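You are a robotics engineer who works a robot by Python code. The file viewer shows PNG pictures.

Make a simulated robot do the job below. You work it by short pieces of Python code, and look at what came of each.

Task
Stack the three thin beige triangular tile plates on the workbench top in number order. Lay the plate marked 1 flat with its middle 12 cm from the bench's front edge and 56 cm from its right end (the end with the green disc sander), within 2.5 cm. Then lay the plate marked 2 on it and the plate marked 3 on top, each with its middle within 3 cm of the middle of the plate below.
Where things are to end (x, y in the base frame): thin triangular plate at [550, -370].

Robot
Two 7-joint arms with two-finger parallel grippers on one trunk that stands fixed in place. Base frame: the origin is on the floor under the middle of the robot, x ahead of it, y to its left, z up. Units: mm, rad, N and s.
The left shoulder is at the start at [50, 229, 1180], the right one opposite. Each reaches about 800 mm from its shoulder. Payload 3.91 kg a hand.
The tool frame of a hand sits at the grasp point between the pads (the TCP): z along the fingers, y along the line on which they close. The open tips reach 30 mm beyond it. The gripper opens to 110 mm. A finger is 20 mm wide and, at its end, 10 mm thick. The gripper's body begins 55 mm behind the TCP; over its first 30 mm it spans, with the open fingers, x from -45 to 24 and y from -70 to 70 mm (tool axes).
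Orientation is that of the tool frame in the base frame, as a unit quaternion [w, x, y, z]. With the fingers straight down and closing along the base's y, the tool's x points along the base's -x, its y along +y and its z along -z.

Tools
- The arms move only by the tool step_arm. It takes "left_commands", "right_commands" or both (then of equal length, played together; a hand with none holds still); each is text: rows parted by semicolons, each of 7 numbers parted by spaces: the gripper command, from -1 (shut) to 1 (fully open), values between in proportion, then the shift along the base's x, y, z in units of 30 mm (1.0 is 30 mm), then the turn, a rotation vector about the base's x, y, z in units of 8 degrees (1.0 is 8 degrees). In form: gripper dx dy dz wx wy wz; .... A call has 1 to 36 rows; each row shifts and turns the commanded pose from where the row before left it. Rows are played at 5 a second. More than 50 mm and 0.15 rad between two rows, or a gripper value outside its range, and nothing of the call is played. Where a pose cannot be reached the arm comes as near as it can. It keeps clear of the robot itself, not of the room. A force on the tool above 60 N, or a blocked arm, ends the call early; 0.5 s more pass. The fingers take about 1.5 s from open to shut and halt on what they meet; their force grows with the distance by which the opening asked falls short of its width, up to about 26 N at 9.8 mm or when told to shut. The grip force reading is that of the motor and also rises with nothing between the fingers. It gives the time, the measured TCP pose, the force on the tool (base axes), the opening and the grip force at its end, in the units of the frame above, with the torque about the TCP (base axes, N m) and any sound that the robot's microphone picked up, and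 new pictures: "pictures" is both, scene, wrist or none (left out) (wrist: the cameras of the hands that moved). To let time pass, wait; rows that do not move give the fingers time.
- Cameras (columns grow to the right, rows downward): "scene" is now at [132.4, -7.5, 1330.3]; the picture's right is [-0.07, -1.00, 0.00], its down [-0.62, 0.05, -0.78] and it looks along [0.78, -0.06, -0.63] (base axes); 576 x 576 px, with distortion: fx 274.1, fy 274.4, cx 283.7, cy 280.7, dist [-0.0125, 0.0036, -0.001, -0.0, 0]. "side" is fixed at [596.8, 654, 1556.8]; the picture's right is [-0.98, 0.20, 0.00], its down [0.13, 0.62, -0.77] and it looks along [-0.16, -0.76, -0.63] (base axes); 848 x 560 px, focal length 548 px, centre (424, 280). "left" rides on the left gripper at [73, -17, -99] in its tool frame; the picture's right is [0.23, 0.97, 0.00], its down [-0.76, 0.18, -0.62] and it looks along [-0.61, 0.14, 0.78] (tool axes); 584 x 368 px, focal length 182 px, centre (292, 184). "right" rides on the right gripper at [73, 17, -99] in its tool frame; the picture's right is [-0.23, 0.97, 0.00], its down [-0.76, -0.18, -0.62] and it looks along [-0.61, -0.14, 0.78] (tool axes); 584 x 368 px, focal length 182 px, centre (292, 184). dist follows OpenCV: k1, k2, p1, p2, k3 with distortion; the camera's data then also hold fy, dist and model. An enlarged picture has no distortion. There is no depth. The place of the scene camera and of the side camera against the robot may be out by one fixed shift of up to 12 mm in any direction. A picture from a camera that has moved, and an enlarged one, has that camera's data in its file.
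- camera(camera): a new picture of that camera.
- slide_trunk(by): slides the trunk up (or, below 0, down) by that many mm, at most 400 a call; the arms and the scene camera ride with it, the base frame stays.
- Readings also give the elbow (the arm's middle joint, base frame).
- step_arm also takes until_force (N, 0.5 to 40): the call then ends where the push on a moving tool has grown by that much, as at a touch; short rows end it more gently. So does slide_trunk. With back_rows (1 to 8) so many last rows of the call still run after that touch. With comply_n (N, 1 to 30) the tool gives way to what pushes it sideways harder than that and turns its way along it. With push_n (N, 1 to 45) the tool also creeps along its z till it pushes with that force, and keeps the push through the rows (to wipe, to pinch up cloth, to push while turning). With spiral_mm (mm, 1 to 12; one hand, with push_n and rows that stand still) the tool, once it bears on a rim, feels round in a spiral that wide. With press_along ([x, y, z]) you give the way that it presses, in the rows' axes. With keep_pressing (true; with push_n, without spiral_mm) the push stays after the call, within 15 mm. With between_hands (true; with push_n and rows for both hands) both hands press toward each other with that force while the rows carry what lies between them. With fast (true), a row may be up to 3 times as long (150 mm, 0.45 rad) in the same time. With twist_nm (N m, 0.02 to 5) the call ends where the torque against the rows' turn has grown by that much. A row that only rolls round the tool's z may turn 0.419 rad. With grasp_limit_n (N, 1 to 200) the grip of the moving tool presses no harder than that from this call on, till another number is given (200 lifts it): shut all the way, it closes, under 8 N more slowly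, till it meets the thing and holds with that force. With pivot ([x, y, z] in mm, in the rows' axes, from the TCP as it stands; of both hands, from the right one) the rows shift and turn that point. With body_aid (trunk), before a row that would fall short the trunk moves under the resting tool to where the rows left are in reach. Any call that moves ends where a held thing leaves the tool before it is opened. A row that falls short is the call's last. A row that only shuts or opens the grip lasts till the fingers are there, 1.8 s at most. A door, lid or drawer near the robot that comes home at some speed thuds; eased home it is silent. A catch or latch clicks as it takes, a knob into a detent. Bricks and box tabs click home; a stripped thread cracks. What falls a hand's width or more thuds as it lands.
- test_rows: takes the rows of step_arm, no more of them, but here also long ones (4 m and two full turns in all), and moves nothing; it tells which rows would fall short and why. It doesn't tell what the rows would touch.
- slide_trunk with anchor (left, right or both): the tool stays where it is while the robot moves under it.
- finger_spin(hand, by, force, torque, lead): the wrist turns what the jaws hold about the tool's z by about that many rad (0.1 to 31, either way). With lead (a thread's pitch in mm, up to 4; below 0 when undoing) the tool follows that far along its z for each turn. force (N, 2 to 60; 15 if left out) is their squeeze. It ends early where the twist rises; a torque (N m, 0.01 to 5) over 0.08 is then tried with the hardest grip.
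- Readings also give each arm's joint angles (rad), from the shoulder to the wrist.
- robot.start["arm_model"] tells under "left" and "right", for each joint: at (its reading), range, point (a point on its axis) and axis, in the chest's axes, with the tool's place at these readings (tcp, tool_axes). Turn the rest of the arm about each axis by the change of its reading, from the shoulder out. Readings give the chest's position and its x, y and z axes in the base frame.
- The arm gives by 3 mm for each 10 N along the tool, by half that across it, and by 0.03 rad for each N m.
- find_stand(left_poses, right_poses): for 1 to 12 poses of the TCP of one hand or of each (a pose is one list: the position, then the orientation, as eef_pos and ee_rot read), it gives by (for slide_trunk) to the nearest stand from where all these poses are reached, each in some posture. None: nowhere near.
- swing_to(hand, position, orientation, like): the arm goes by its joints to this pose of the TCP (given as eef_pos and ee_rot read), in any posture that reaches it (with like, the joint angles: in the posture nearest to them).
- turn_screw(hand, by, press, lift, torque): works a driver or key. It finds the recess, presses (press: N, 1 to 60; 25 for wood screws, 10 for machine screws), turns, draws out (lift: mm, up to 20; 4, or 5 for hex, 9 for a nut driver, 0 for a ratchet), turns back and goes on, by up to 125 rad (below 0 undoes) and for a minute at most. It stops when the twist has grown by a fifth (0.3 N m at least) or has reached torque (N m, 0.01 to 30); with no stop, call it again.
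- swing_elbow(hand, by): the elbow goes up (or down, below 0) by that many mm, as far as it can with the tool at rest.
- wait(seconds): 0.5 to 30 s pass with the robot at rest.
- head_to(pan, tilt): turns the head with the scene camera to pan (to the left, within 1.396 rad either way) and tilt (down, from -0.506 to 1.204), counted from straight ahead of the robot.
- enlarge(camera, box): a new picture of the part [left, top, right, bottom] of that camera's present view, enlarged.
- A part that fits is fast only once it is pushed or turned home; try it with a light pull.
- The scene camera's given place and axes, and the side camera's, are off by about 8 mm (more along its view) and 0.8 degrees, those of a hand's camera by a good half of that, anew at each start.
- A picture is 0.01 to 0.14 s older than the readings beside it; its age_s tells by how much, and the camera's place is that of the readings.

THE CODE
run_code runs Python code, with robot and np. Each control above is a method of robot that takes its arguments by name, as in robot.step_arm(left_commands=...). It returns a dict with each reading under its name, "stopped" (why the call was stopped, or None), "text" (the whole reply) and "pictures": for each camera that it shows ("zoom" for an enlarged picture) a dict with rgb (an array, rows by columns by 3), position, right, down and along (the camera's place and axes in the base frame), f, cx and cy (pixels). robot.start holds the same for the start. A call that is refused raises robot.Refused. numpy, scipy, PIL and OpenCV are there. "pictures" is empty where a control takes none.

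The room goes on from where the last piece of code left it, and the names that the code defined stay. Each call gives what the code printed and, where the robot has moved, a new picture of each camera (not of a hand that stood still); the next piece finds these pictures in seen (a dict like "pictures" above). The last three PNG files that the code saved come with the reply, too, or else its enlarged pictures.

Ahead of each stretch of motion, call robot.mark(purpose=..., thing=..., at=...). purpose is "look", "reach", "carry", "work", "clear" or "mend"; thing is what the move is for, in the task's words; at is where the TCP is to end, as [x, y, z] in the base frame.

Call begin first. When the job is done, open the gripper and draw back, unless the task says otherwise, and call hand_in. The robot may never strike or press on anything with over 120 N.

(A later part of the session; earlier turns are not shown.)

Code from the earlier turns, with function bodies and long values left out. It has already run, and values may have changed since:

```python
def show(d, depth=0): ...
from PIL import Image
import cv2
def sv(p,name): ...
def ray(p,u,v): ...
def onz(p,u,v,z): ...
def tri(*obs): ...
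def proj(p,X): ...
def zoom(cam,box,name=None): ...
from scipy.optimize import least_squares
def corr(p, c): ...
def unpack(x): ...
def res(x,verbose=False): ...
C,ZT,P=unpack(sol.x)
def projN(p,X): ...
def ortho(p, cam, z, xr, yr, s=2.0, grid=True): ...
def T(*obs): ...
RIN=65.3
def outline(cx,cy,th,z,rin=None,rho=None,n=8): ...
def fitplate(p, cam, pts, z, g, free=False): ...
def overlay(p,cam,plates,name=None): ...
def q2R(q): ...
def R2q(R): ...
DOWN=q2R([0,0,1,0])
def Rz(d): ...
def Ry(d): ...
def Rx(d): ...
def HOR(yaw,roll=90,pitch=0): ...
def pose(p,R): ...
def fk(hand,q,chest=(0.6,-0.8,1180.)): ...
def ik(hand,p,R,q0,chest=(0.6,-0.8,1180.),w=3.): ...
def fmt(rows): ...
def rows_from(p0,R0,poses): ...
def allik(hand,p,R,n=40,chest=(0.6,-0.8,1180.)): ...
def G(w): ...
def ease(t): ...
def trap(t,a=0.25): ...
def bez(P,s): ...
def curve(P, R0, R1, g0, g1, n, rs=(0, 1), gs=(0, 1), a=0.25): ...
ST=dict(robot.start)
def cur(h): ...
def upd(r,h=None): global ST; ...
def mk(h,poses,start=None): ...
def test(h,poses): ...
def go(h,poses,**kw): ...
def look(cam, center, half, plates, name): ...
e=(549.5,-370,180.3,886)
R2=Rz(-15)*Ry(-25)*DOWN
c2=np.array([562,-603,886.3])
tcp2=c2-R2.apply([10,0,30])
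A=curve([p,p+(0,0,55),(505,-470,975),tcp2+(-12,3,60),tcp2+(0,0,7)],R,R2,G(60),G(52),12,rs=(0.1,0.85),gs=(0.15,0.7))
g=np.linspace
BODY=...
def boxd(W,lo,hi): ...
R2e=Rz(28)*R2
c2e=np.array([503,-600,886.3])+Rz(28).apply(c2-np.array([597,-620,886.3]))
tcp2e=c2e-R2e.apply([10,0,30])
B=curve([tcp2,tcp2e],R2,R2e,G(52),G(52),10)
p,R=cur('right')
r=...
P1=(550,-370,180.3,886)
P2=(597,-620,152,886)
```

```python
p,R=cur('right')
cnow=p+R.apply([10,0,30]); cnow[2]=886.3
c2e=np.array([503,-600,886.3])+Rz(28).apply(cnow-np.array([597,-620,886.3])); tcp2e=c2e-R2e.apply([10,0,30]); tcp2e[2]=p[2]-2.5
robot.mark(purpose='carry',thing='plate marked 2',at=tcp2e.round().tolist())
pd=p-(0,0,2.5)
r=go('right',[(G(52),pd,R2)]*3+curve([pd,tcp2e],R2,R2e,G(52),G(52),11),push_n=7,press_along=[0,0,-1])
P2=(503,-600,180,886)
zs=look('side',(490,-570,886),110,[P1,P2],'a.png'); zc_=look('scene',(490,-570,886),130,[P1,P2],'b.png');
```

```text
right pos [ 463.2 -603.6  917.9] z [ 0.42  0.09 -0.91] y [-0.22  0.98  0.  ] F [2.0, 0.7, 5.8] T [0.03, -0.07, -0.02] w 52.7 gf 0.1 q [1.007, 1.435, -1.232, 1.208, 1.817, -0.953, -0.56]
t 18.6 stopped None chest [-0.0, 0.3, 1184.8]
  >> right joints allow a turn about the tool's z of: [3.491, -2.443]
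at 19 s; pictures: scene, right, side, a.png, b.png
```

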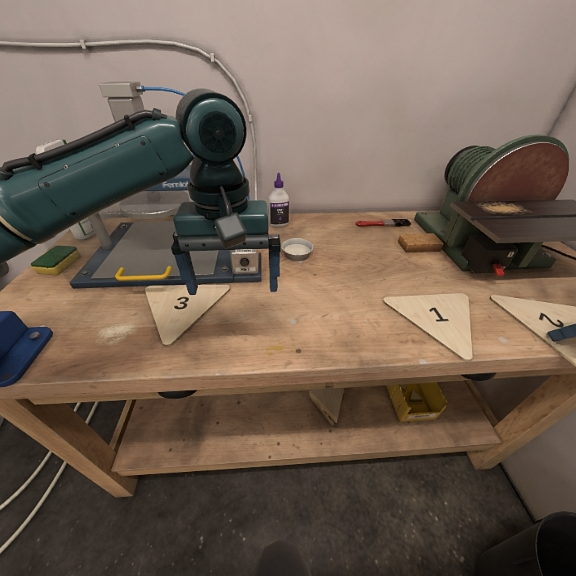

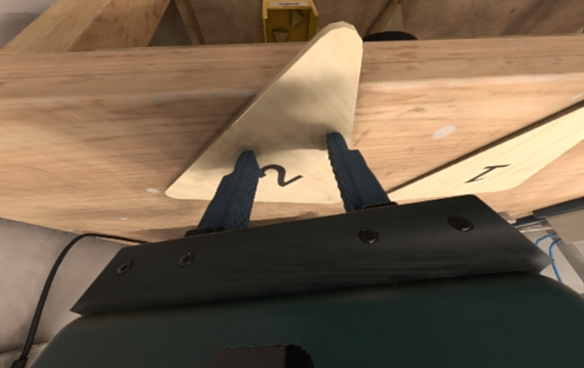

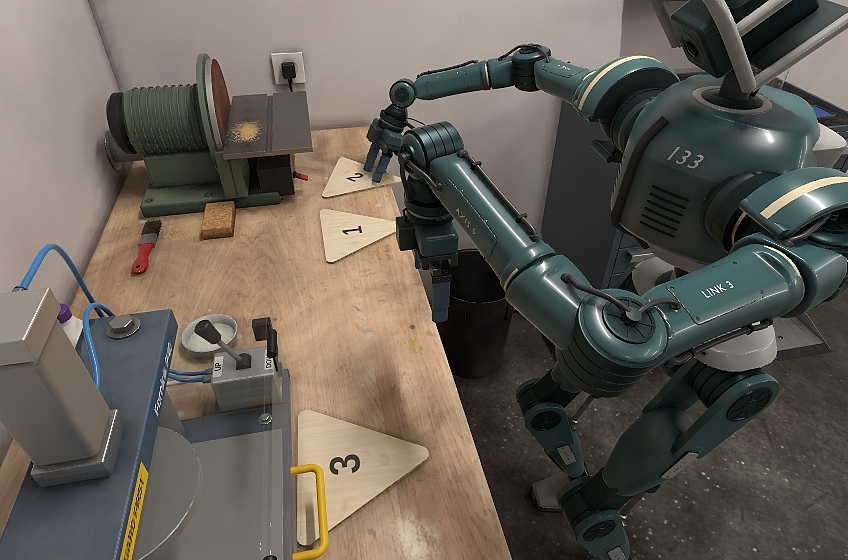

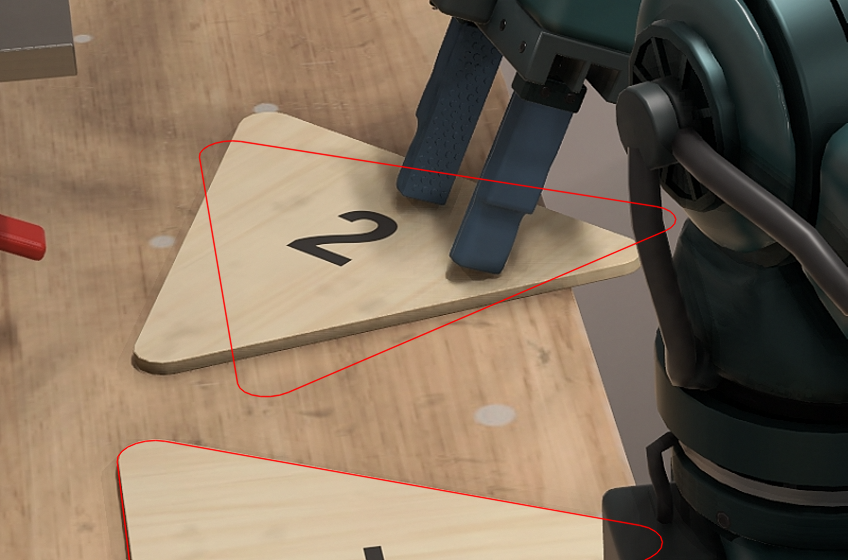

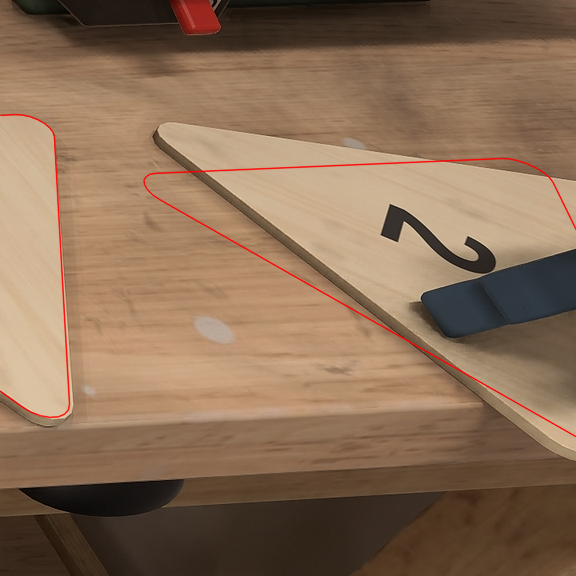

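```python
f,e=fitplate(zs,'side',[(270,112),(236,130),(185,243),(137,348),(160,362),(300,333),(450,301),(600,270),(350,137),(580,219)],886.3,(510,-600,160)); print(f,e)
f2,e=fitplate(zc_,'scene',[(165,122),(300,141),(450,162),(560,178),(250,203),(400,320),(540,425)],886.3,(510,-600,160)); print(f2,e)
P2=(*f,886.3)
overlay(zs,'side',[P1,P2],'a.png'); overlay(seen['right'],'right',[P1,P2],'b.png')
def tip(P,k=0): a=np.radians(P[2]+120*k); return np.array([P[0]+118.6*np.cos(a),P[1]+118.6*np.sin(a),P[3]])
print(tip(P2))
```

```text
[ 514.36 -610.48  162.43] 1.7992300390646765
[ 520.43 -598.33  170.56] 8.993528827722399
[ 401.3  -574.68  886.3 ]
at 19 s; pictures: a.png, b.png
```

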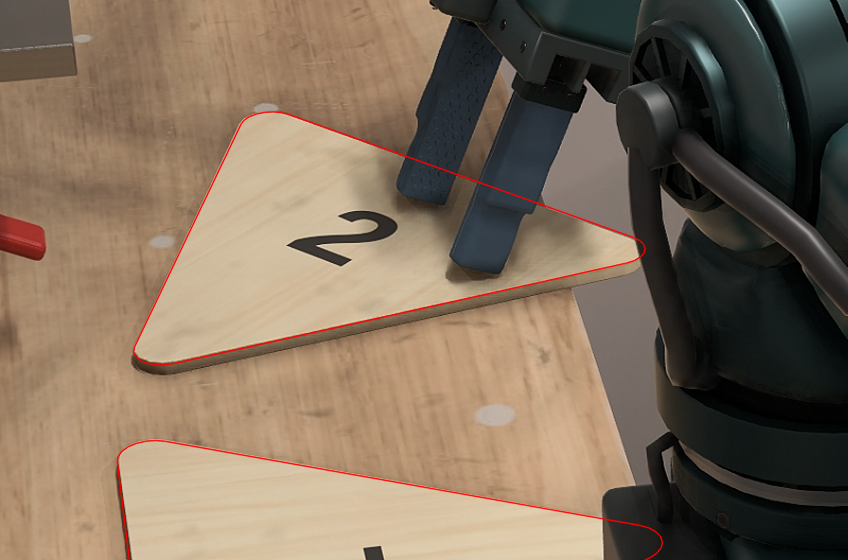

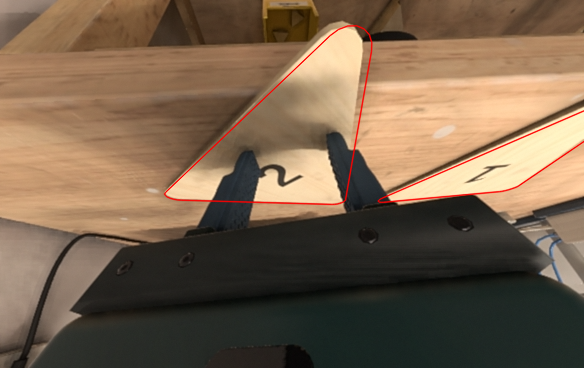

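```python
zq=zoom('side',[440,20,740,320],'a.png')
q=corr(seen['side'],C['side'])
for uv in [(541,235),(566,84),(585,81)]:
    print(uv,[onz(q,*uv,z).round() for z in (0,700,850,1000)])
overlay(zc_,'scene',[P1,P2],'b.png');
```

```text
(541, 235) [array([ -435., -1457.,     0.]), array([  26., -518.,  700.]), array([ 125., -317.,  850.]), array([ 224., -116., 1000.])]
(566, 84) [array([-1405., -3416.,    -0.]), array([ -511., -1602.,   700.]), array([ -319., -1213.,   850.]), array([-127., -824., 1000.])]
(585, 81) [array([-1582., -3447.,     0.]), array([ -608., -1619.,   700.]), array([ -400., -1227.,   850.]), array([-191., -835., 1000.])]
at 19 s; pictures: a.png, b.png
```

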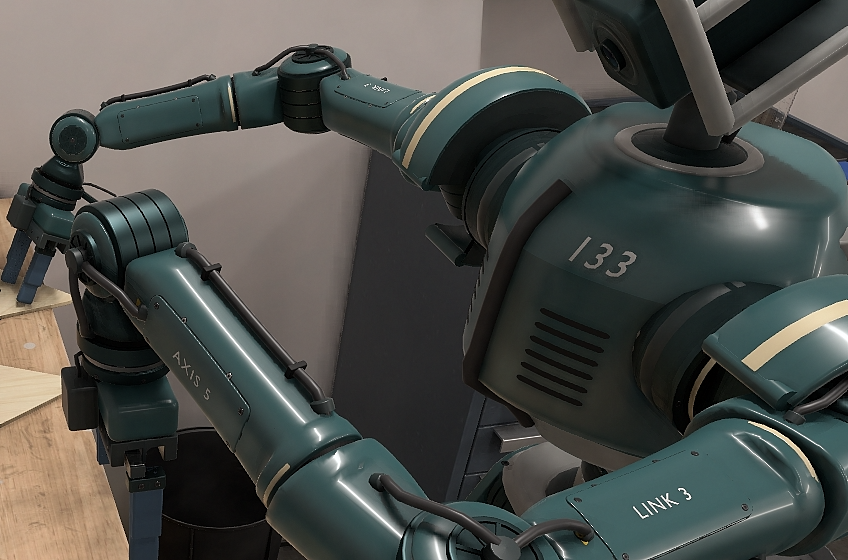

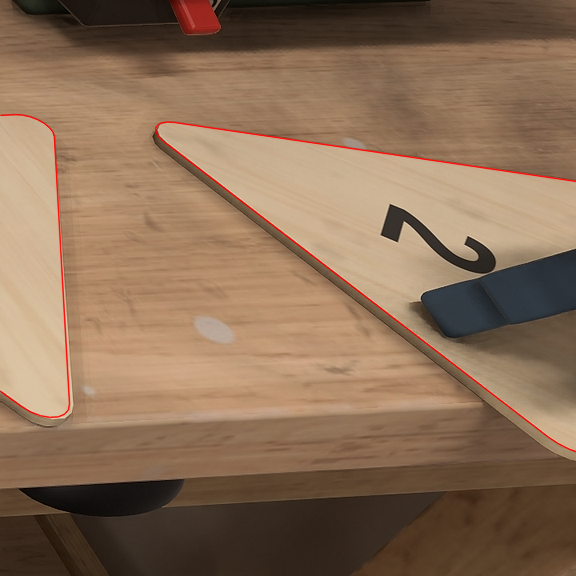

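```python
qc=np.array(ST['right_joint angles']); ch=ST['chest position']
p,R=cur('right')
tp2=tip(P2)+(-12,0,0); yaw=P2[2]-180; a=Rz(yaw).apply([1,0,0])
pre=tp2-52*a; pre[2]=883.3
lift=np.array([405,-596,965.]); Rl=Rz(5)*Ry(-35)*DOWN
ql,e=ik('right',lift,Rl,qc,ch,w=1); print('lift',ql,e)
FULL=np.array([[x,y,z] for x in(-50,24) for y in g(-70,70,8) for z in g(-55,-200,10)]+[[x,y,z] for x in(-10,10) for y in(-38,-26,26,38) for z in g(-55,30,9)]+[[x,y,z] for x in(50,98) for y in(-5,40) for z in(-75,-125)])
for roll,qq in [(90,[0.9,1.5,-1.9,1.9,2.1,1.3,1.0]),(90,[0.6,1.3,-1.5,1.9,2.5,1.3,0.7]),(-90,[0.9,1.5,-1.9,1.9,2.1,1.3,-2.1]),(-90,[0.9,1.5,-1.9,1.9,-1.0,-1.3,1.0])]:
    q1,e=ik('right',pre,HOR(yaw,roll),np.array(qq),ch,w=1); print(roll,q1,round(e,2))
    for s in np.linspace(0,1,9):
        t,Rt,pts=fk('right',ql+(q1-ql)*s,ch); W=t+Rt.apply(FULL)
        print('   ',t.round(),Rt.apply([0,0,1]),'elbow',pts[3].round(),'bench',boxd(W,(430,-930,780),(1000,900,886)).round(),'tip',boxd(W,(388,-610,880),(430,-560,886)).round())
```

```text
lift [ 1.01  1.77 -1.33  1.59  1.91 -0.68 -0.4 ] 0.0059695456193574106
90 [ 0.79  1.56 -2.01  1.75  1.95  1.31  1.28] 0.0
    [ 405. -596.  965.] [ 0.57  0.05 -0.82] elbow [  18. -537. 1211.] bench 50.0 tip 49.0
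    [ 420. -591.  941.] [ 0.67  0.02 -0.74] elbow [  25. -538. 1206.] bench 22.0 tip 24.0
    [ 428. -586.  921.] [ 0.75 -0.02 -0.66] elbow [  31. -538. 1200.] bench 0.0 tip 8.0
    [ 430. -581.  905.] [ 0.83 -0.06 -0.56] elbow [  36. -539. 1195.] bench 0.0 tip 0.0
    [ 424. -576.  892.] [ 0.88 -0.1  -0.46] elbow [  42. -539. 1189.] bench 0.0 tip 0.0
    [ 412. -571.  884.] [ 0.93 -0.15 -0.35] elbow [  46. -539. 1183.] bench 0.0 tip 6.0
    [ 394. -567.  880.] [ 0.95 -0.2  -0.23] elbow [  51. -539. 1177.] bench 6.0 tip 8.0
    [ 370. -563.  879.] [ 0.96 -0.25 -0.12] elbow [  55. -539. 1171.] bench 28.0 tip 14.0
    [ 340. -559.  883.] [ 0.95 -0.3  -0.  ] elbow [  58. -539. 1164.] bench 59.0 tip 28.0
90 [ 0.44  1.56 -1.66  1.75  1.95  1.31  1.28] 0.01
    [ 405. -596.  965.] [ 0.57  0.05 -0.82] elbow [  18. -537. 1211.] bench 50.0 tip 49.0
    [ 421. -591.  943.] [ 0.67  0.02 -0.74] elbow [  26. -538. 1208.] bench 24.0 tip 26.0
    [ 431. -586.  924.] [ 0.75 -0.02 -0.66] elbow [  33. -538. 1203.] bench 2.0 tip 12.0
    [ 433. -580.  909.] [ 0.83 -0.06 -0.56] elbow [  39. -539. 1199.] bench 0.0 tip 0.0
    [ 428. -575.  897.] [ 0.88 -0.1  -0.46] elbow [  45. -539. 1193.] bench 0.0 tip 0.0
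    [ 416. -570.  888.] [ 0.93 -0.14 -0.35] elbow [  50. -539. 1186.] bench 0.0 tip 2.0
    [ 397. -566.  883.] [ 0.95 -0.19 -0.23] elbow [  53. -539. 1179.] bench 9.0 tip 12.0
    [ 372. -562.  881.] [ 0.96 -0.25 -0.12] elbow [  56. -539. 1172.] bench 27.0 tip 15.0
    [ 340. -559.  883.] [ 0.95 -0.3  -0.  ] elbow [  58. -539. 1164.] bench 59.0 tip 28.0
-90 [ 0.79  1.56 -2.01  1.75  1.95  1.31 -1.86] 0.0
    [ 405. -596.  965.] [ 0.57  0.05 -0.82] elbow [  18. -537. 1211.] bench 50.0 tip 49.0
    [ 420. -591.  941.] [ 0.67  0.02 -0.74] elbow [  25. -538. 1206.] bench 21.0 tip 21.0
    [ 428. -586.  921.] [ 0.75 -0.02 -0.66] elbow [  31. -538. 1200.] bench 0.0 tip 6.0
    [ 430. -581.  905.] [ 0.83 -0.06 -0.56] elbow [  36. -539. 1195.] bench 0.0 tip 0.0
    [ 424. -576.  892.] [ 0.88 -0.1  -0.46] elbow [  42. -539. 1189.] bench 0.0 tip 0.0
    [ 412. -571.  884.] [ 0.93 -0.15 -0.35] elbow [  46. -539. 1183.] bench 0.0 tip 8.0
    [ 394. -567.  880.] [ 0.95 -0.2  -0.23] elbow [  51. -539. 1177.] bench 8.0 tip 7.0
    [ 370. -563.  879.] [ 0.96 -0.25 -0.12] elbow [  55. -539. 1171.] bench 31.0 tip 14.0
    [ 340. -559.  883.] [ 0.95 -0.3  -0.  ] elbow [  58. -539. 1164.] bench 59.0 tip 28.0
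-90 [ 0.79  1.56 -2.01  1.75 -1.19 -1.31  1.28] 0.0
    [ 405. -596.  965.] [ 0.57  0.05 -0.82] elbow [  18. -537. 1211.] bench 50.0 tip 49.0
    [ 362. -621.  908.] [ 0.36 -0.14 -0.92] elbow [  25. -538. 1206.] bench 45.0 tip 9.0
    [ 323. -653.  874.] [ 0.2  -0.37 -0.91] elbow [  31. -538. 1200.] bench 80.0 tip 41.0
    [ 298. -684.  862.] [ 0.13 -0.6  -0.79] elbow [  36. -539. 1195.] bench 92.0 tip 56.0
    [ 291. -703.  865.] [ 0.18 -0.78 -0.6 ] elbow [  42. -539. 1189.] bench 98.0 tip 68.0
    [ 302. -704.  874.] [ 0.34 -0.85 -0.4 ] elbow [  46. -539. 1183.] bench 98.0 tip 66.0
    [ 321. -680.  883.] [ 0.57 -0.79 -0.22] elbow [  51. -539. 1177.] bench 79.0 tip 58.0
    [ 338. -630.  886.] [ 0.79 -0.6  -0.08] elbow [  55. -539. 1171.] bench 64.0 tip 41.0
    [ 340. -559.  883.] [ 0.95 -0.3  -0.  ] elbow [  58. -539. 1164.] bench 59.0 tip 28.0
at 19 s; pictures: none, as the robot has not moved
```

```python
ps=p+(-12,0,0)
def trans(ps,R,pre,Rb,n=20):
    return curve([ps,ps+(0,0,75),(pre[0]-25,pre[1]-5,985),pre+(-30,8,0),pre],R,Rb,G(52),G(40),n,rs=(0.06,0.95),gs=(0.2,0.6),a=0.18)
for roll in (90,-90):
    Rb=HOR(yaw,roll); print('angle',np.degrees((Rb*R.inv()).magnitude()))
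    A=trans(ps,R,pre,Rb,22)
    q=qc.copy()
    for gg,pp,RR in A:
        W=pp+RR.apply(FULL); q,e=ik('right',pp,RR,q,ch,w=1)
        if roll==90: print('   ',pp.round(),q,'bench',boxd(W,(430,-930,780),(1000,900,886)).round(),'tip',boxd(W,(388,-610,880),(430,-560,886)).round())
    print(q)
    gr=tp2-4*a; gr[2]=883.3
    later=[(0,gr,Rb),(0,gr+(0,0,35),Rb),(0,(398,-370,920),HOR(0,roll)),(0,(398,-370,889),HOR(0,roll)),(0,(360,-370,889),HOR(0,roll)),(0,(340,-130,883),HOR(20,roll)),(0,(385,-110,883),HOR(20,roll)),(0,(385,-110,925),HOR(20,roll)),(0,(398,-370,925),HOR(0,roll))]
    print(robot.test_rows(right_commands=fmt(rows_from(p,R,[(0,ps,R)]+A+later)))['text'])
```

```text
angle 122.88792250624718
    [ 451. -604.  919.] [ 0.99  1.48 -1.24  1.26  1.83 -0.93 -0.55] bench 2.0 tip 17.0
    [ 451. -604.  924.] [ 1.    1.49 -1.24  1.27  1.83 -0.94 -0.55] bench 6.0 tip 18.0
    [ 449. -603.  931.] [ 1.    1.51 -1.23  1.28  1.87 -0.93 -0.53] bench 13.0 tip 23.0
    [ 445. -602.  941.] [ 0.99  1.55 -1.23  1.31  1.95 -0.89 -0.51] bench 21.0 tip 31.0
    [ 438. -600.  950.] [ 0.98  1.6  -1.26  1.36  2.07 -0.82 -0.5 ] bench 28.0 tip 36.0
    [ 429. -597.  957.] [ 0.97  1.67 -1.31  1.41  2.22 -0.73 -0.51] bench 33.0 tip 37.0
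    [ 418. -594.  961.] [ 0.99  1.73 -1.38  1.47  2.4  -0.64 -0.55] bench 35.0 tip 37.0
    [ 407. -590.  963.] [ 1.05  1.78 -1.49  1.53  2.58 -0.56 -0.62] bench 38.0 tip 36.0
    [ 396. -586.  964.] [ 1.14  1.83 -1.62  1.58  2.77 -0.49 -0.72] bench 41.0 tip 35.0
    [ 385. -583.  962.] [ 1.42  1.89 -1.87  1.63  2.81 -0.45 -0.72] bench 46.0 tip 32.0
    [ 374. -579.  959.] [ 1.65  1.97 -2.06  1.68  2.81 -0.41 -0.7 ] bench 51.0 tip 29.0
    [ 364. -575.  955.] [ 1.82  2.06 -2.2   1.72  2.81 -0.38 -0.68] bench 56.0 tip 25.0
    [ 354. -571.  949.] [ 1.96  2.15 -2.29  1.76  2.81 -0.35 -0.66] bench 60.0 tip 24.0
    [ 345. -568.  941.] [ 2.07  2.25 -2.36  1.78  2.81 -0.32 -0.65] bench 65.0 tip 25.0
    [ 338. -565.  933.] [ 2.16  2.36 -2.41  1.8   2.81 -0.3  -0.64] bench 69.0 tip 28.0
    [ 332. -562.  923.] [ 2.25  2.47 -2.45  1.81  2.81 -0.28 -0.64] bench 72.0 tip 31.0
    [ 328. -559.  912.] [ 2.29  2.52 -2.47  1.82  2.81 -0.25 -0.59] bench 74.0 tip 32.0
    [ 327. -558.  900.] [ 2.31  2.52 -2.5   1.82  2.81 -0.19 -0.5 ] bench 74.0 tip 33.0
    [ 329. -557.  890.] [ 2.33  2.52 -2.52  1.81  2.81 -0.14 -0.44] bench 70.0 tip 33.0
    [ 334. -558.  885.] [ 2.34  2.52 -2.52  1.81  2.81 -0.13 -0.39] bench 64.0 tip 31.0
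    [ 338. -559.  883.] [ 2.35  2.52 -2.52  1.8   2.81 -0.13 -0.38] bench 60.0 tip 29.0
    [ 340. -559.  883.] [ 2.35  2.52 -2.52  1.8   2.81 -0.13 -0.39] bench 59.0 tip 28.0
[ 2.35  2.52 -2.52  1.8   2.81 -0.13 -0.39]
right hand would fall short: row 19, 20, 21, 22, 23, 24, 25, 26, 27, 28, 29, 30, 31, 32 (row 19: joint 2, 5 at its end (1 is at the shoulder); short by 12.0 mm and 0.122 rad; another posture of the arm reaches the last pose; with body_aid the robot looks for a place from which the rows are in reach)
angle 95.08505614861804
[ 1.28  1.56 -2.51  1.75 -1.18 -1.32  1.28]
every row is in reach
at 19 s; pictures: scene, side
```

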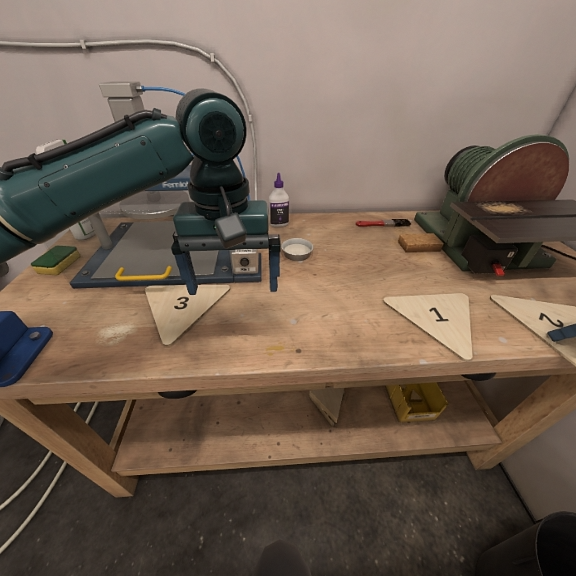

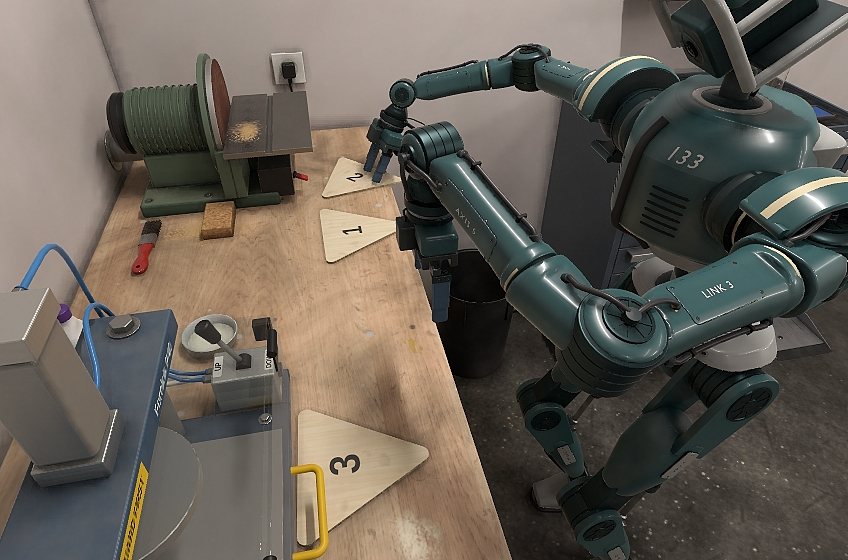

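```python
p,R=cur('right')
Rb=HOR(yaw,-90)
A=trans(p+(-12,0,0),R,pre,Rb,17)
cl=[(boxd(pp+RR.apply(FULL),(430,-930,780),(1000,900,886)).round(),boxd(pp+RR.apply(FULL),(388,-610,880),(430,-560,886)).round()) for _,pp,RR in A]
print([(int(x),int(y)) for x,y in cl])
assert min(min(c) for c in cl[3:])>15
r=go('right',curve([p,p+(-12,0,0)],R,R,G(52),G(52),3),push_n=7,press_along=[0,0,-1])
p,R=cur('right')
robot.mark(purpose='reach',thing='plate marked 2',at=(tp2-4*a-(0,0,3)).round().tolist())
A=trans(p,R,pre+(0,0,2),Rb,17)
r=go('right',A)
P2=(P2[0]-12,P2[1],P2[2],886.3)
zs=look('side',(450,-580,886),110,[P1,P2],'a.png'); zc_=look('scene',(430,-540,886),140,[P1,P2],'b.png');
```

```text
[(3, 17), (10, 18), (19, 22), (27, 27), (33, 32), (38, 33), (45, 31), (48, 28), (53, 26), (59, 26), (65, 25), (70, 29), (73, 31), (73, 33), (68, 32), (61, 30), (59, 28)]
right pos [ 451.9 -605.2  917.9] z [ 0.42  0.09 -0.9 ] y [-0.22  0.98 -0.  ] F [2.1, 0.4, 5.9] T [0.04, -0.09, -0.03] w 52.7 gf 0.1 q [0.986, 1.473, -1.236, 1.25, 1.836, -0.93, -0.56]
t 19.5 stopped None chest [-0.1, 0.3, 1184.8]
  >> right joints allow a turn about the tool's z of: [3.491, -2.443]
right pos [ 336.5 -557.6  880.7] z [ 0.95 -0.31  0.  ] y [-0.   -0.01 -1.  ] F [0.4, -0.6, -0.4] T [0.0, -0.01, -0.01] w 40.6 gf 0.1 q [1.321, 1.539, -2.58, 1.752, -1.166, -1.347, 1.276]
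t 23.3 stopped None chest [0.2, -0.2, 1185.3]
  >> right joints allow a turn about the tool's z of: [1.745, -4.189]
at 23 s; pictures: scene, right, side, a.png, b.png
```

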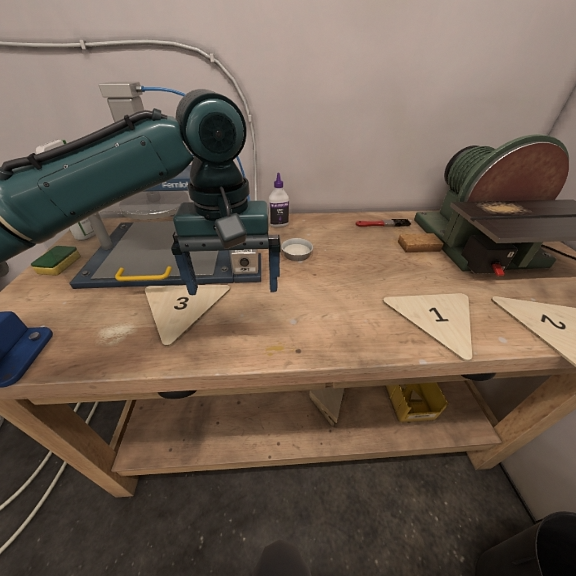

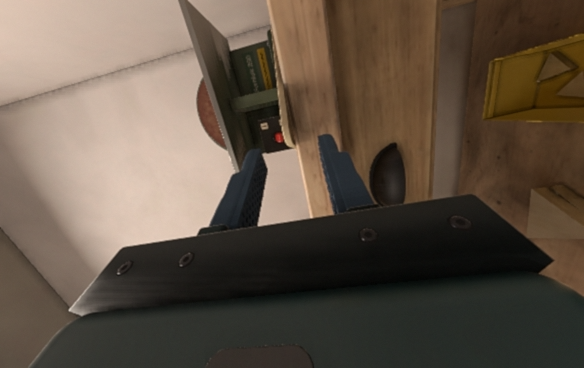

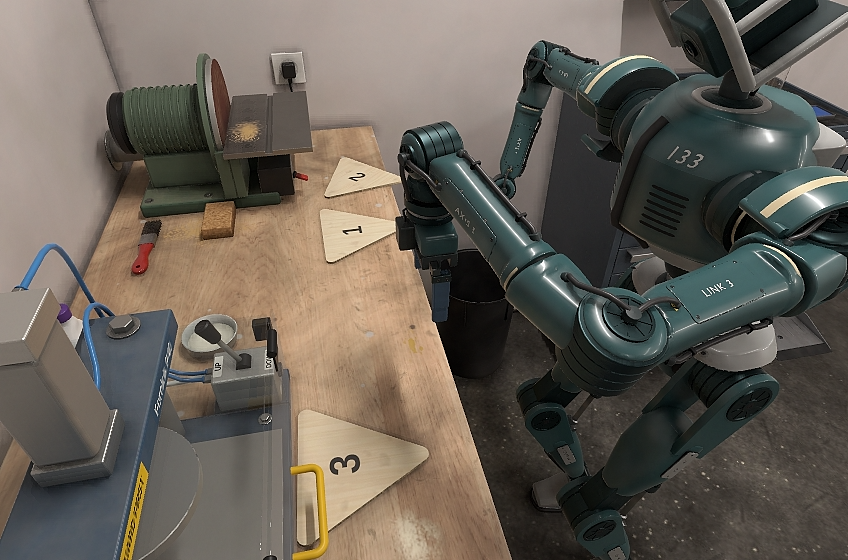

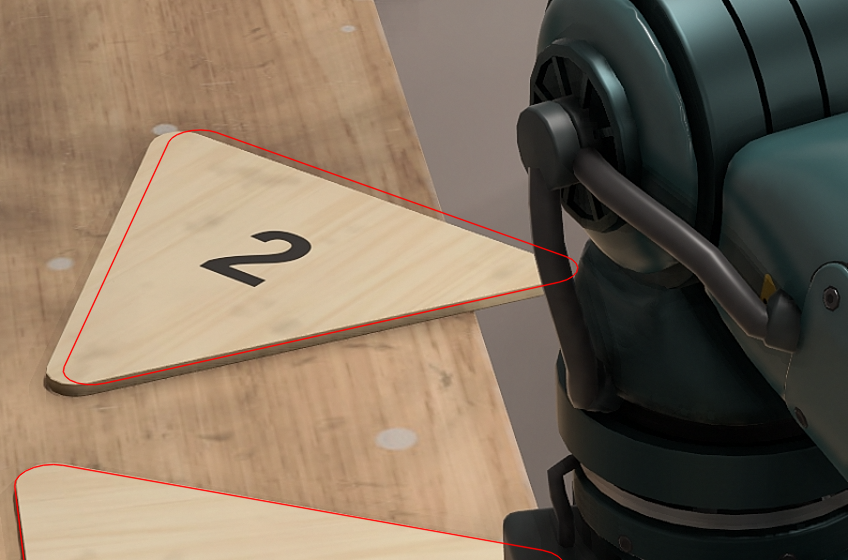

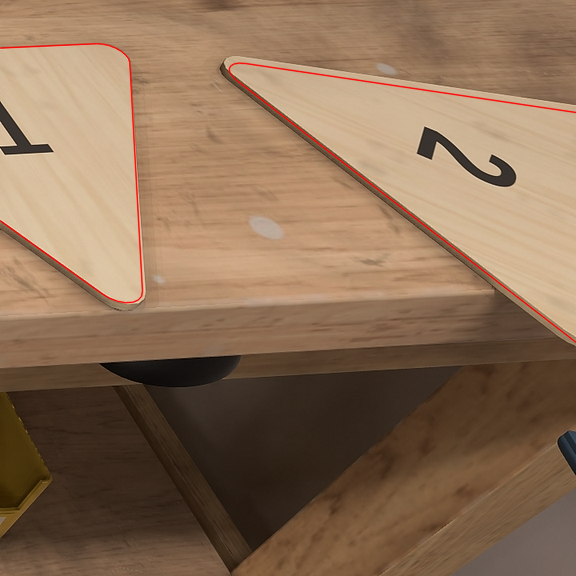

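```python
def autofit(p,cam,P,w=9,excl=None,iters=3,verbose=False):
    # fit the top face's outline: strongest light-to-dark step outward along each normal
    q=corr(p,C[cam]); im=cv2.GaussianBlur(p['rgb'].astype('f4'),(0,0),0.8)
    sc=im[...,1]*1.0+0.5*(im[...,1]-im[...,0])
    P=list(P)
    for it in range(iters):
        pts=[]
        for k in range(3):
            a=np.radians(P[2]+60+120*k); n=np.array([np.cos(a),np.sin(a)]); t=np.array([-n[1],n[0]])
            for s in np.linspace(-85,85,24):
                ds=np.arange(-w,w+.01,0.2); X=np.c_[np.array(P[:2])+np.outer(RIN+ds,n)+s*t,np.full(len(ds),P[3])]
                u,v=projN(q,X)
                if u.min()<1 or v.min()<1 or u.max()>im.shape[1]-2 or v.max()>im.shape[0]-2: continue
                if excl and excl(u.mean(),v.mean()): continue
                val=cv2.remap(sc,u.astype('f4')[None],v.astype('f4')[None],cv2.INTER_LINEAR)[0]
                dv=val[:-6]-val[6:]; i=np.argmax(dv)
                if dv[i]>12: pts.append((X[i+3,0],X[i+3,1],k))
        pts=np.array(pts)
        def f(x):
            a=np.radians(x[2]+60+120*pts[:,2]); return (pts[:,0]-x[0])*np.cos(a)+(pts[:,1]-x[1])*np.sin(a)-RIN
        s=least_squares(f,P[:3],loss='cauchy',f_scale=0.7); P[:3]=s.x; w=max(3,w*0.6)
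    print('fit',cam,np.round(P,1),'n',[int((pts[:,2]==k).sum()) for k in range(3)],'med',np.median(np.abs(s.fun)).round(2))
    return tuple(P)
P2=autofit(zs,'side',(P2[0]+7,P2[1],P2[2],886.3),excl=lambda u,v:u>525); print(tip(P2))
overlay(zs,'side',[P1,P2],'a.png')
zr=zoom('right',[220,70,380,200]); im=overlay(zr,'right',[P2,(*P2[:3],880.2)])
q=corr(zr,C['right']); u,v=projN(q,np.array([[430,y,880.] for y in range(-700,-300,20)])); cv2.polylines(im,[np.c_[u,v].astype(np.int32)],False,(0,255,0),1)
Image.fromarray(im).save('b.png'); sv(zr,'c.png')
```

```text
fit side [ 509.8 -610.8  162.4  886.3] n [23, 24, 24] med 0.25
[ 396.78 -574.87  886.3 ]
at 23 s; pictures: a.png, b.png, c.png
```

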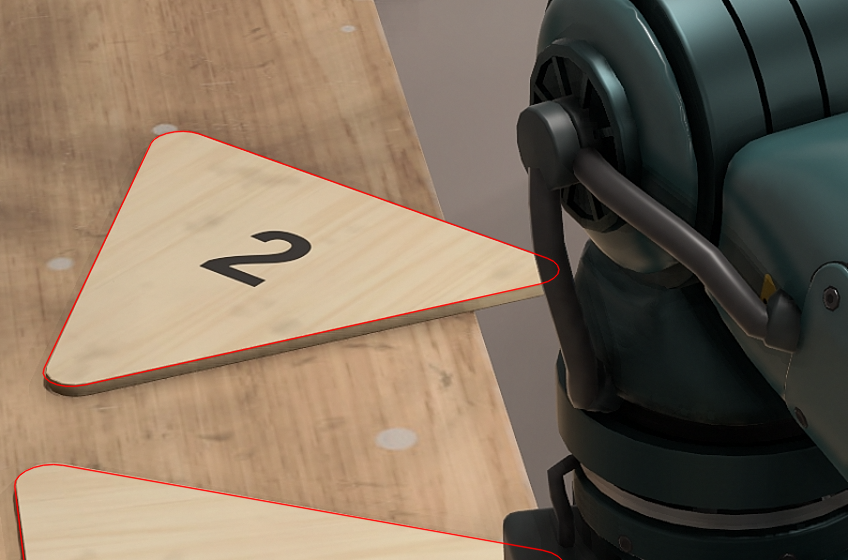

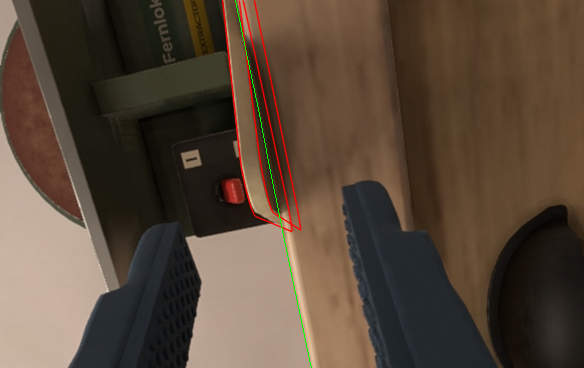

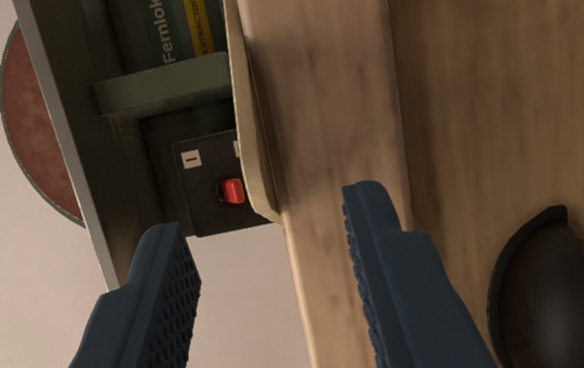

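```python
yaw=P2[2]-180; a=Rz(yaw).apply([1,0,0]); Rb=HOR(yaw,-90)
gr=tip(P2)-5*a+(0,-1,0); gr[2]=883.2
p,R=cur('right')
A=curve([p,(p[0]+15,p[1]-5,883.2),gr],R,Rb,G(40),G(22),6,gs=(0.3,1))
later=[(0,gr+(0,0,35),Rb),(0,(398,-470,920),HOR(-8,-90)),(0,(398,-370,920),HOR(0,-90)),(0,(398,-370,889),HOR(0,-90)),(0,(360,-370,889),HOR(0,-90))]
t=robot.test_rows(right_commands=fmt(rows_from(p,R,A+later)))['text']; print(t)
if t.startswith('every row'):
    robot.mark(purpose='reach',thing='plate marked 2',at=gr.round().tolist())
    r=go('right',A)
    p,R=cur('right')
    if r['stopped'] is None and np.linalg.norm(p-gr)<3:
        r=upd(robot.step_arm(right_commands='-1 0 0 0 0 0 0; -1 0 0 0 0 0 0',pictures='none'),'right')
    zr=zoom('right',[220,70,380,200],'c.png')
```

```text
every row is in reach
right pos [ 393.  -576.1  883.8] z [ 0.95 -0.31  0.  ] y [ 0.  0. -1.] F [-1.4, -0.2, 0.7] T [0.01, -0.01, -0.01] w 21.2 gf 0.0 q [1.33, 1.487, -2.456, 1.651, -1.11, -1.204, 1.297]
t 24.8 stopped None chest [0.2, -1.0, 1177.3]
  >> right joints allow a turn about the tool's z of: [1.571, -4.189]
right pos [ 393.2 -575.9  883.9] z [ 0.95 -0.31 -0.  ] y [ 0.  0. -1.] F [0.5, -0.4, 1.6] T [-0.04, -0.16, 0.02] w 5.5 gf 25.6 q [1.33, 1.489, -2.454, 1.653, -1.108, -1.199, 1.293]
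t 25.7 stopped None chest [0.1, -0.8, 1177.3]
  >> right joints allow a turn about the tool's z of: [1.571, -4.189]
at 26 s; pictures: scene, right, side, c.png
```

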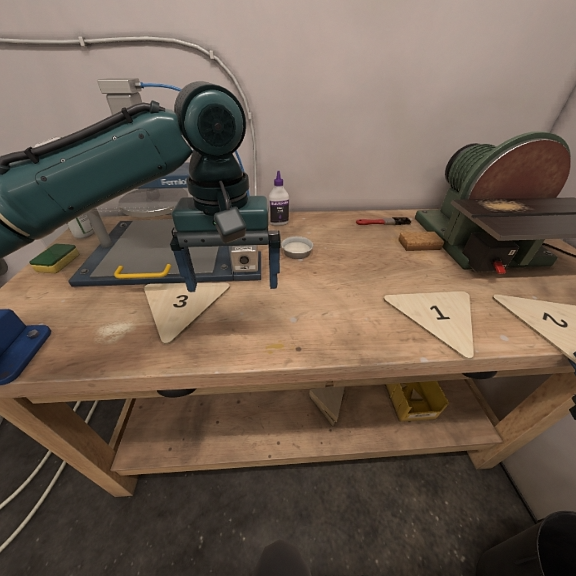

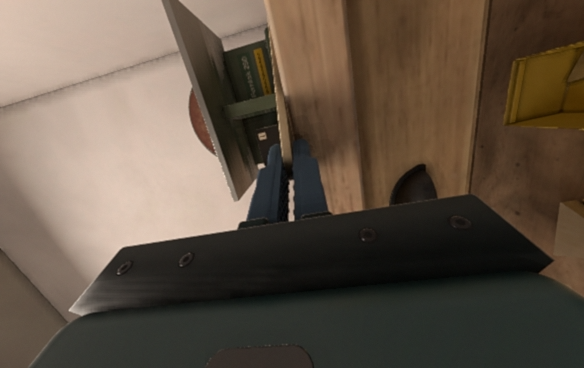

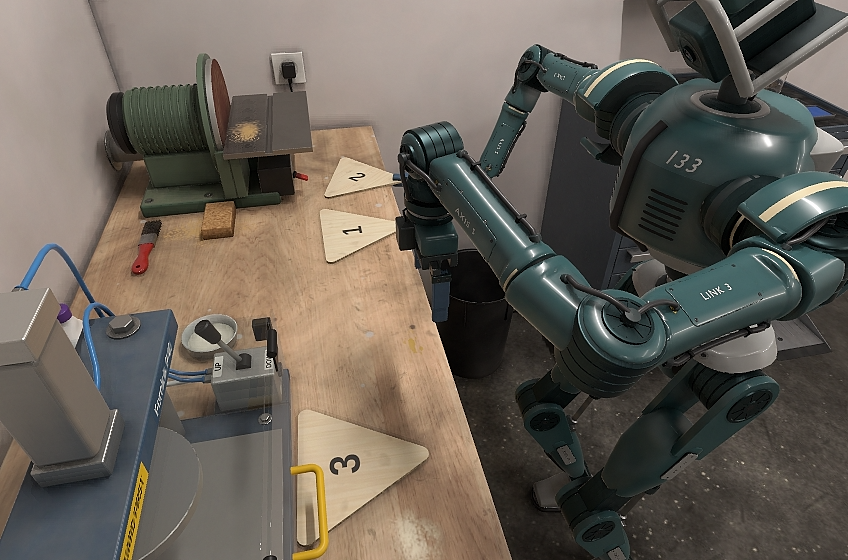

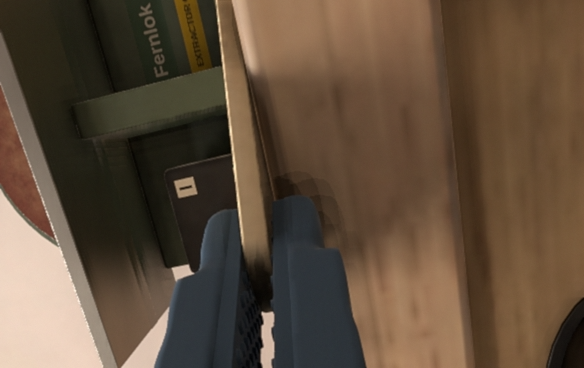

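```python
zs=look('side',(480,-580,886),110,[P1,P2],'a.png')
P2=autofit(zs,'side',P2,w=5,excl=lambda u,v:u>560)
p,R=cur('right')
rel=R.inv().apply(np.array([P2[0],P2[1],883.2])-p); dyaw=P2[2]-180-np.degrees(np.arctan2(*R.apply([0,0,1])[[1,0]])); print(rel,dyaw)
Rp=HOR(0.3-dyaw,-90)
pl=np.array([0,-370,0.])-Rp.apply(rel); pl[0]=396.0; pl[2]=883.2+6.2; print(pl, pl+Rp.apply(rel))
hov=pl+(0,0,16)
A=curve([p,p+(0,0,60),hov+(0,-10,45),hov],R,Rp,-1,-1,13,rs=(0.15,0.9))
for gg,pp,RR in A:
    c=pp+RR.apply(rel); th=180+dyaw+np.degrees(np.arctan2(*RR.apply([0,0,1])[[1,0]])); O=outline(c[0],c[1],th,c[2]); print(pp.round(),O[:,0].max().round())
robot.mark(purpose='carry',thing='plate marked 2',at=pl.round().tolist())
r=go('right',A)
p,R=cur('right'); c=p+R.apply(rel); P2h=(c[0],c[1],180+dyaw+np.degrees(np.arctan2(*R.apply([0,0,1])[[1,0]])),c[2]+3.1); print(P2h)
zs=look('side',(500,-370,886),110,[P2h],'a.png'); zc_=look('scene',(490,-370,886),150,[P2h],'b.png'); zr=zoom('right',[200,0,400,200],'c.png')
```

```text
fit side [ 509.7 -610.7  162.4  886.3] n [20, 24, 21] med 0.39
[ -2.58   0.67 121.55] 0.2788992938360195
[ 396.   -372.63  889.4 ] [ 517.54 -370.    888.73]
[ 393. -576.  888.] 600.0
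[ 393. -572.  898.] 600.0
[ 393. -559.  911.] 600.0
[ 394. -538.  922.] 599.0
[ 394. -515.  929.] 598.0
[ 394. -492.  933.] 596.0
[ 395. -468.  935.] 593.0
[ 395. -444.  934.] 590.0
[ 395. -420.  932.] 587.0
[ 396. -397.  926.] 584.0
[ 396. -381.  917.] 583.0
[ 396. -374.  909.] 583.0
[ 396. -373.  905.] 583.0
right pos [ 396.  -371.6  903.5] z [ 1.  0. -0.] y [-0. -0. -1.] F [0.2, -1.0, 0.0] T [0.03, 0.13, 0.0] w 5.4 gf 25.9 q [1.101, 1.41, -2.199, 2.075, -1.204, -1.241, 0.897]
t 28.7 stopped None chest [-0.1, -0.4, 1176.8]
  >> right joints allow a turn about the tool's z of: [2.094, -3.84]
(np.float64(517.5382252004173), np.float64(-368.7738181744135), np.float64(180.39349092925647), np.float64(905.6894845043954))
at 29 s; pictures: scene, right, side, a.png, b.png, c.png
```

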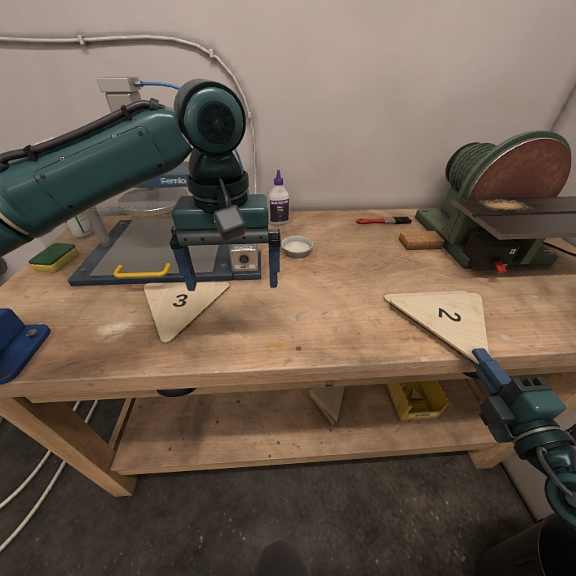

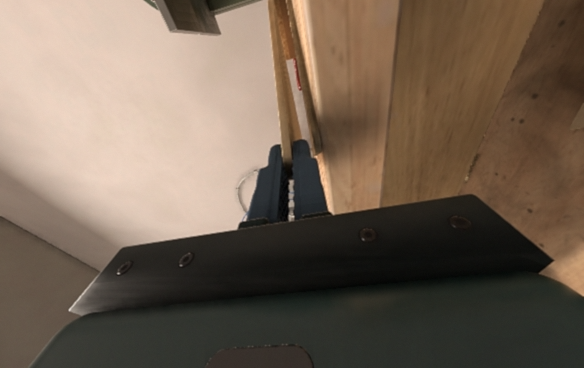

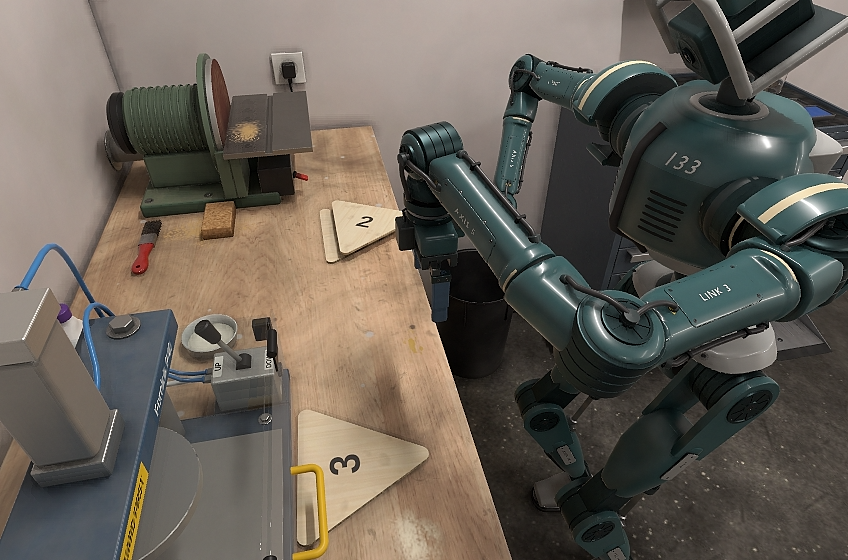

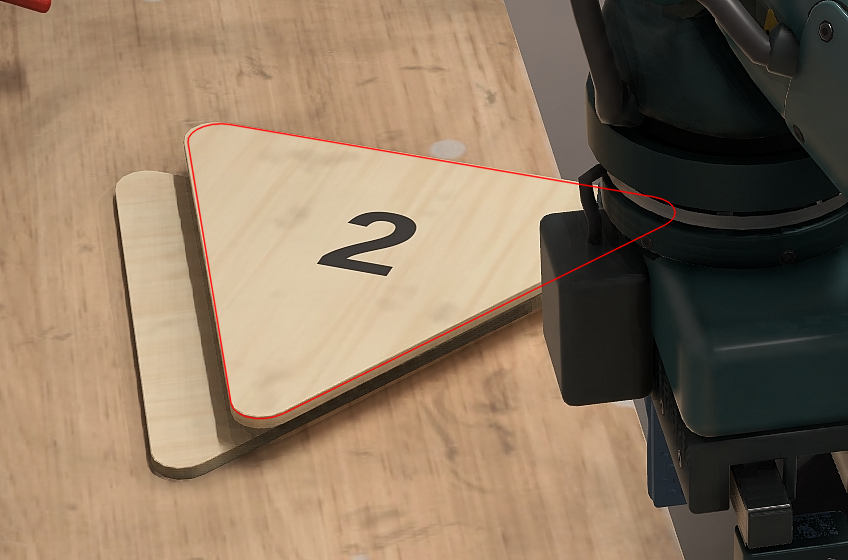

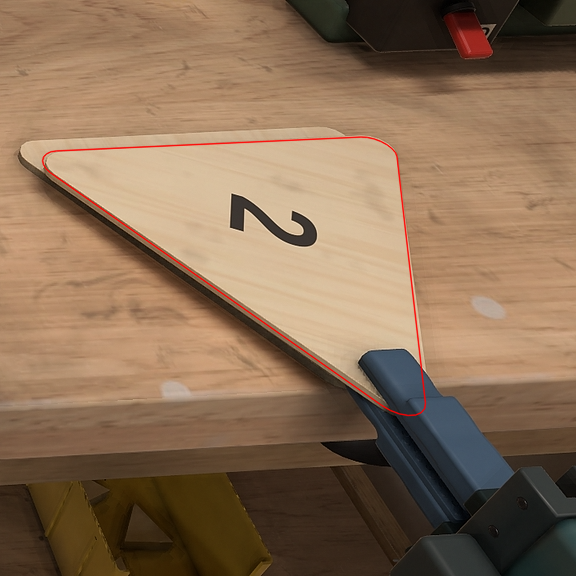

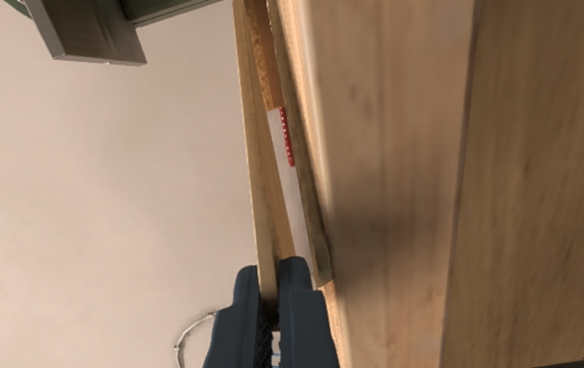

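```python
p,R=cur('right')
zsq=[p[2]-3,p[2]-7,p[2]-10.5,p[2]-12.5,p[2]-14,p[2]-15]
r=go('right',[(-1,(396,-372.6,z),Rp) for z in zsq],until_force=2.5)
zr=zoom('right',[200,0,400,200],'c.png')
```

```text
right pos [ 396.  -371.2  890.2] z [1. 0. 0.] y [ 0.  0. -1.] F [0.0, 0.3, 0.4] T [0.03, -0.01, 0.03] w 5.4 gf 26.7 q [1.068, 1.367, -2.204, 2.025, -1.215, -1.281, 0.927]
t 30.2 stopped None chest [-0.3, -0.4, 1176.8]
  >> right joints allow a turn about the tool's z of: [2.094, -3.84]
at 30 s; pictures: scene, right, side, c.png
```

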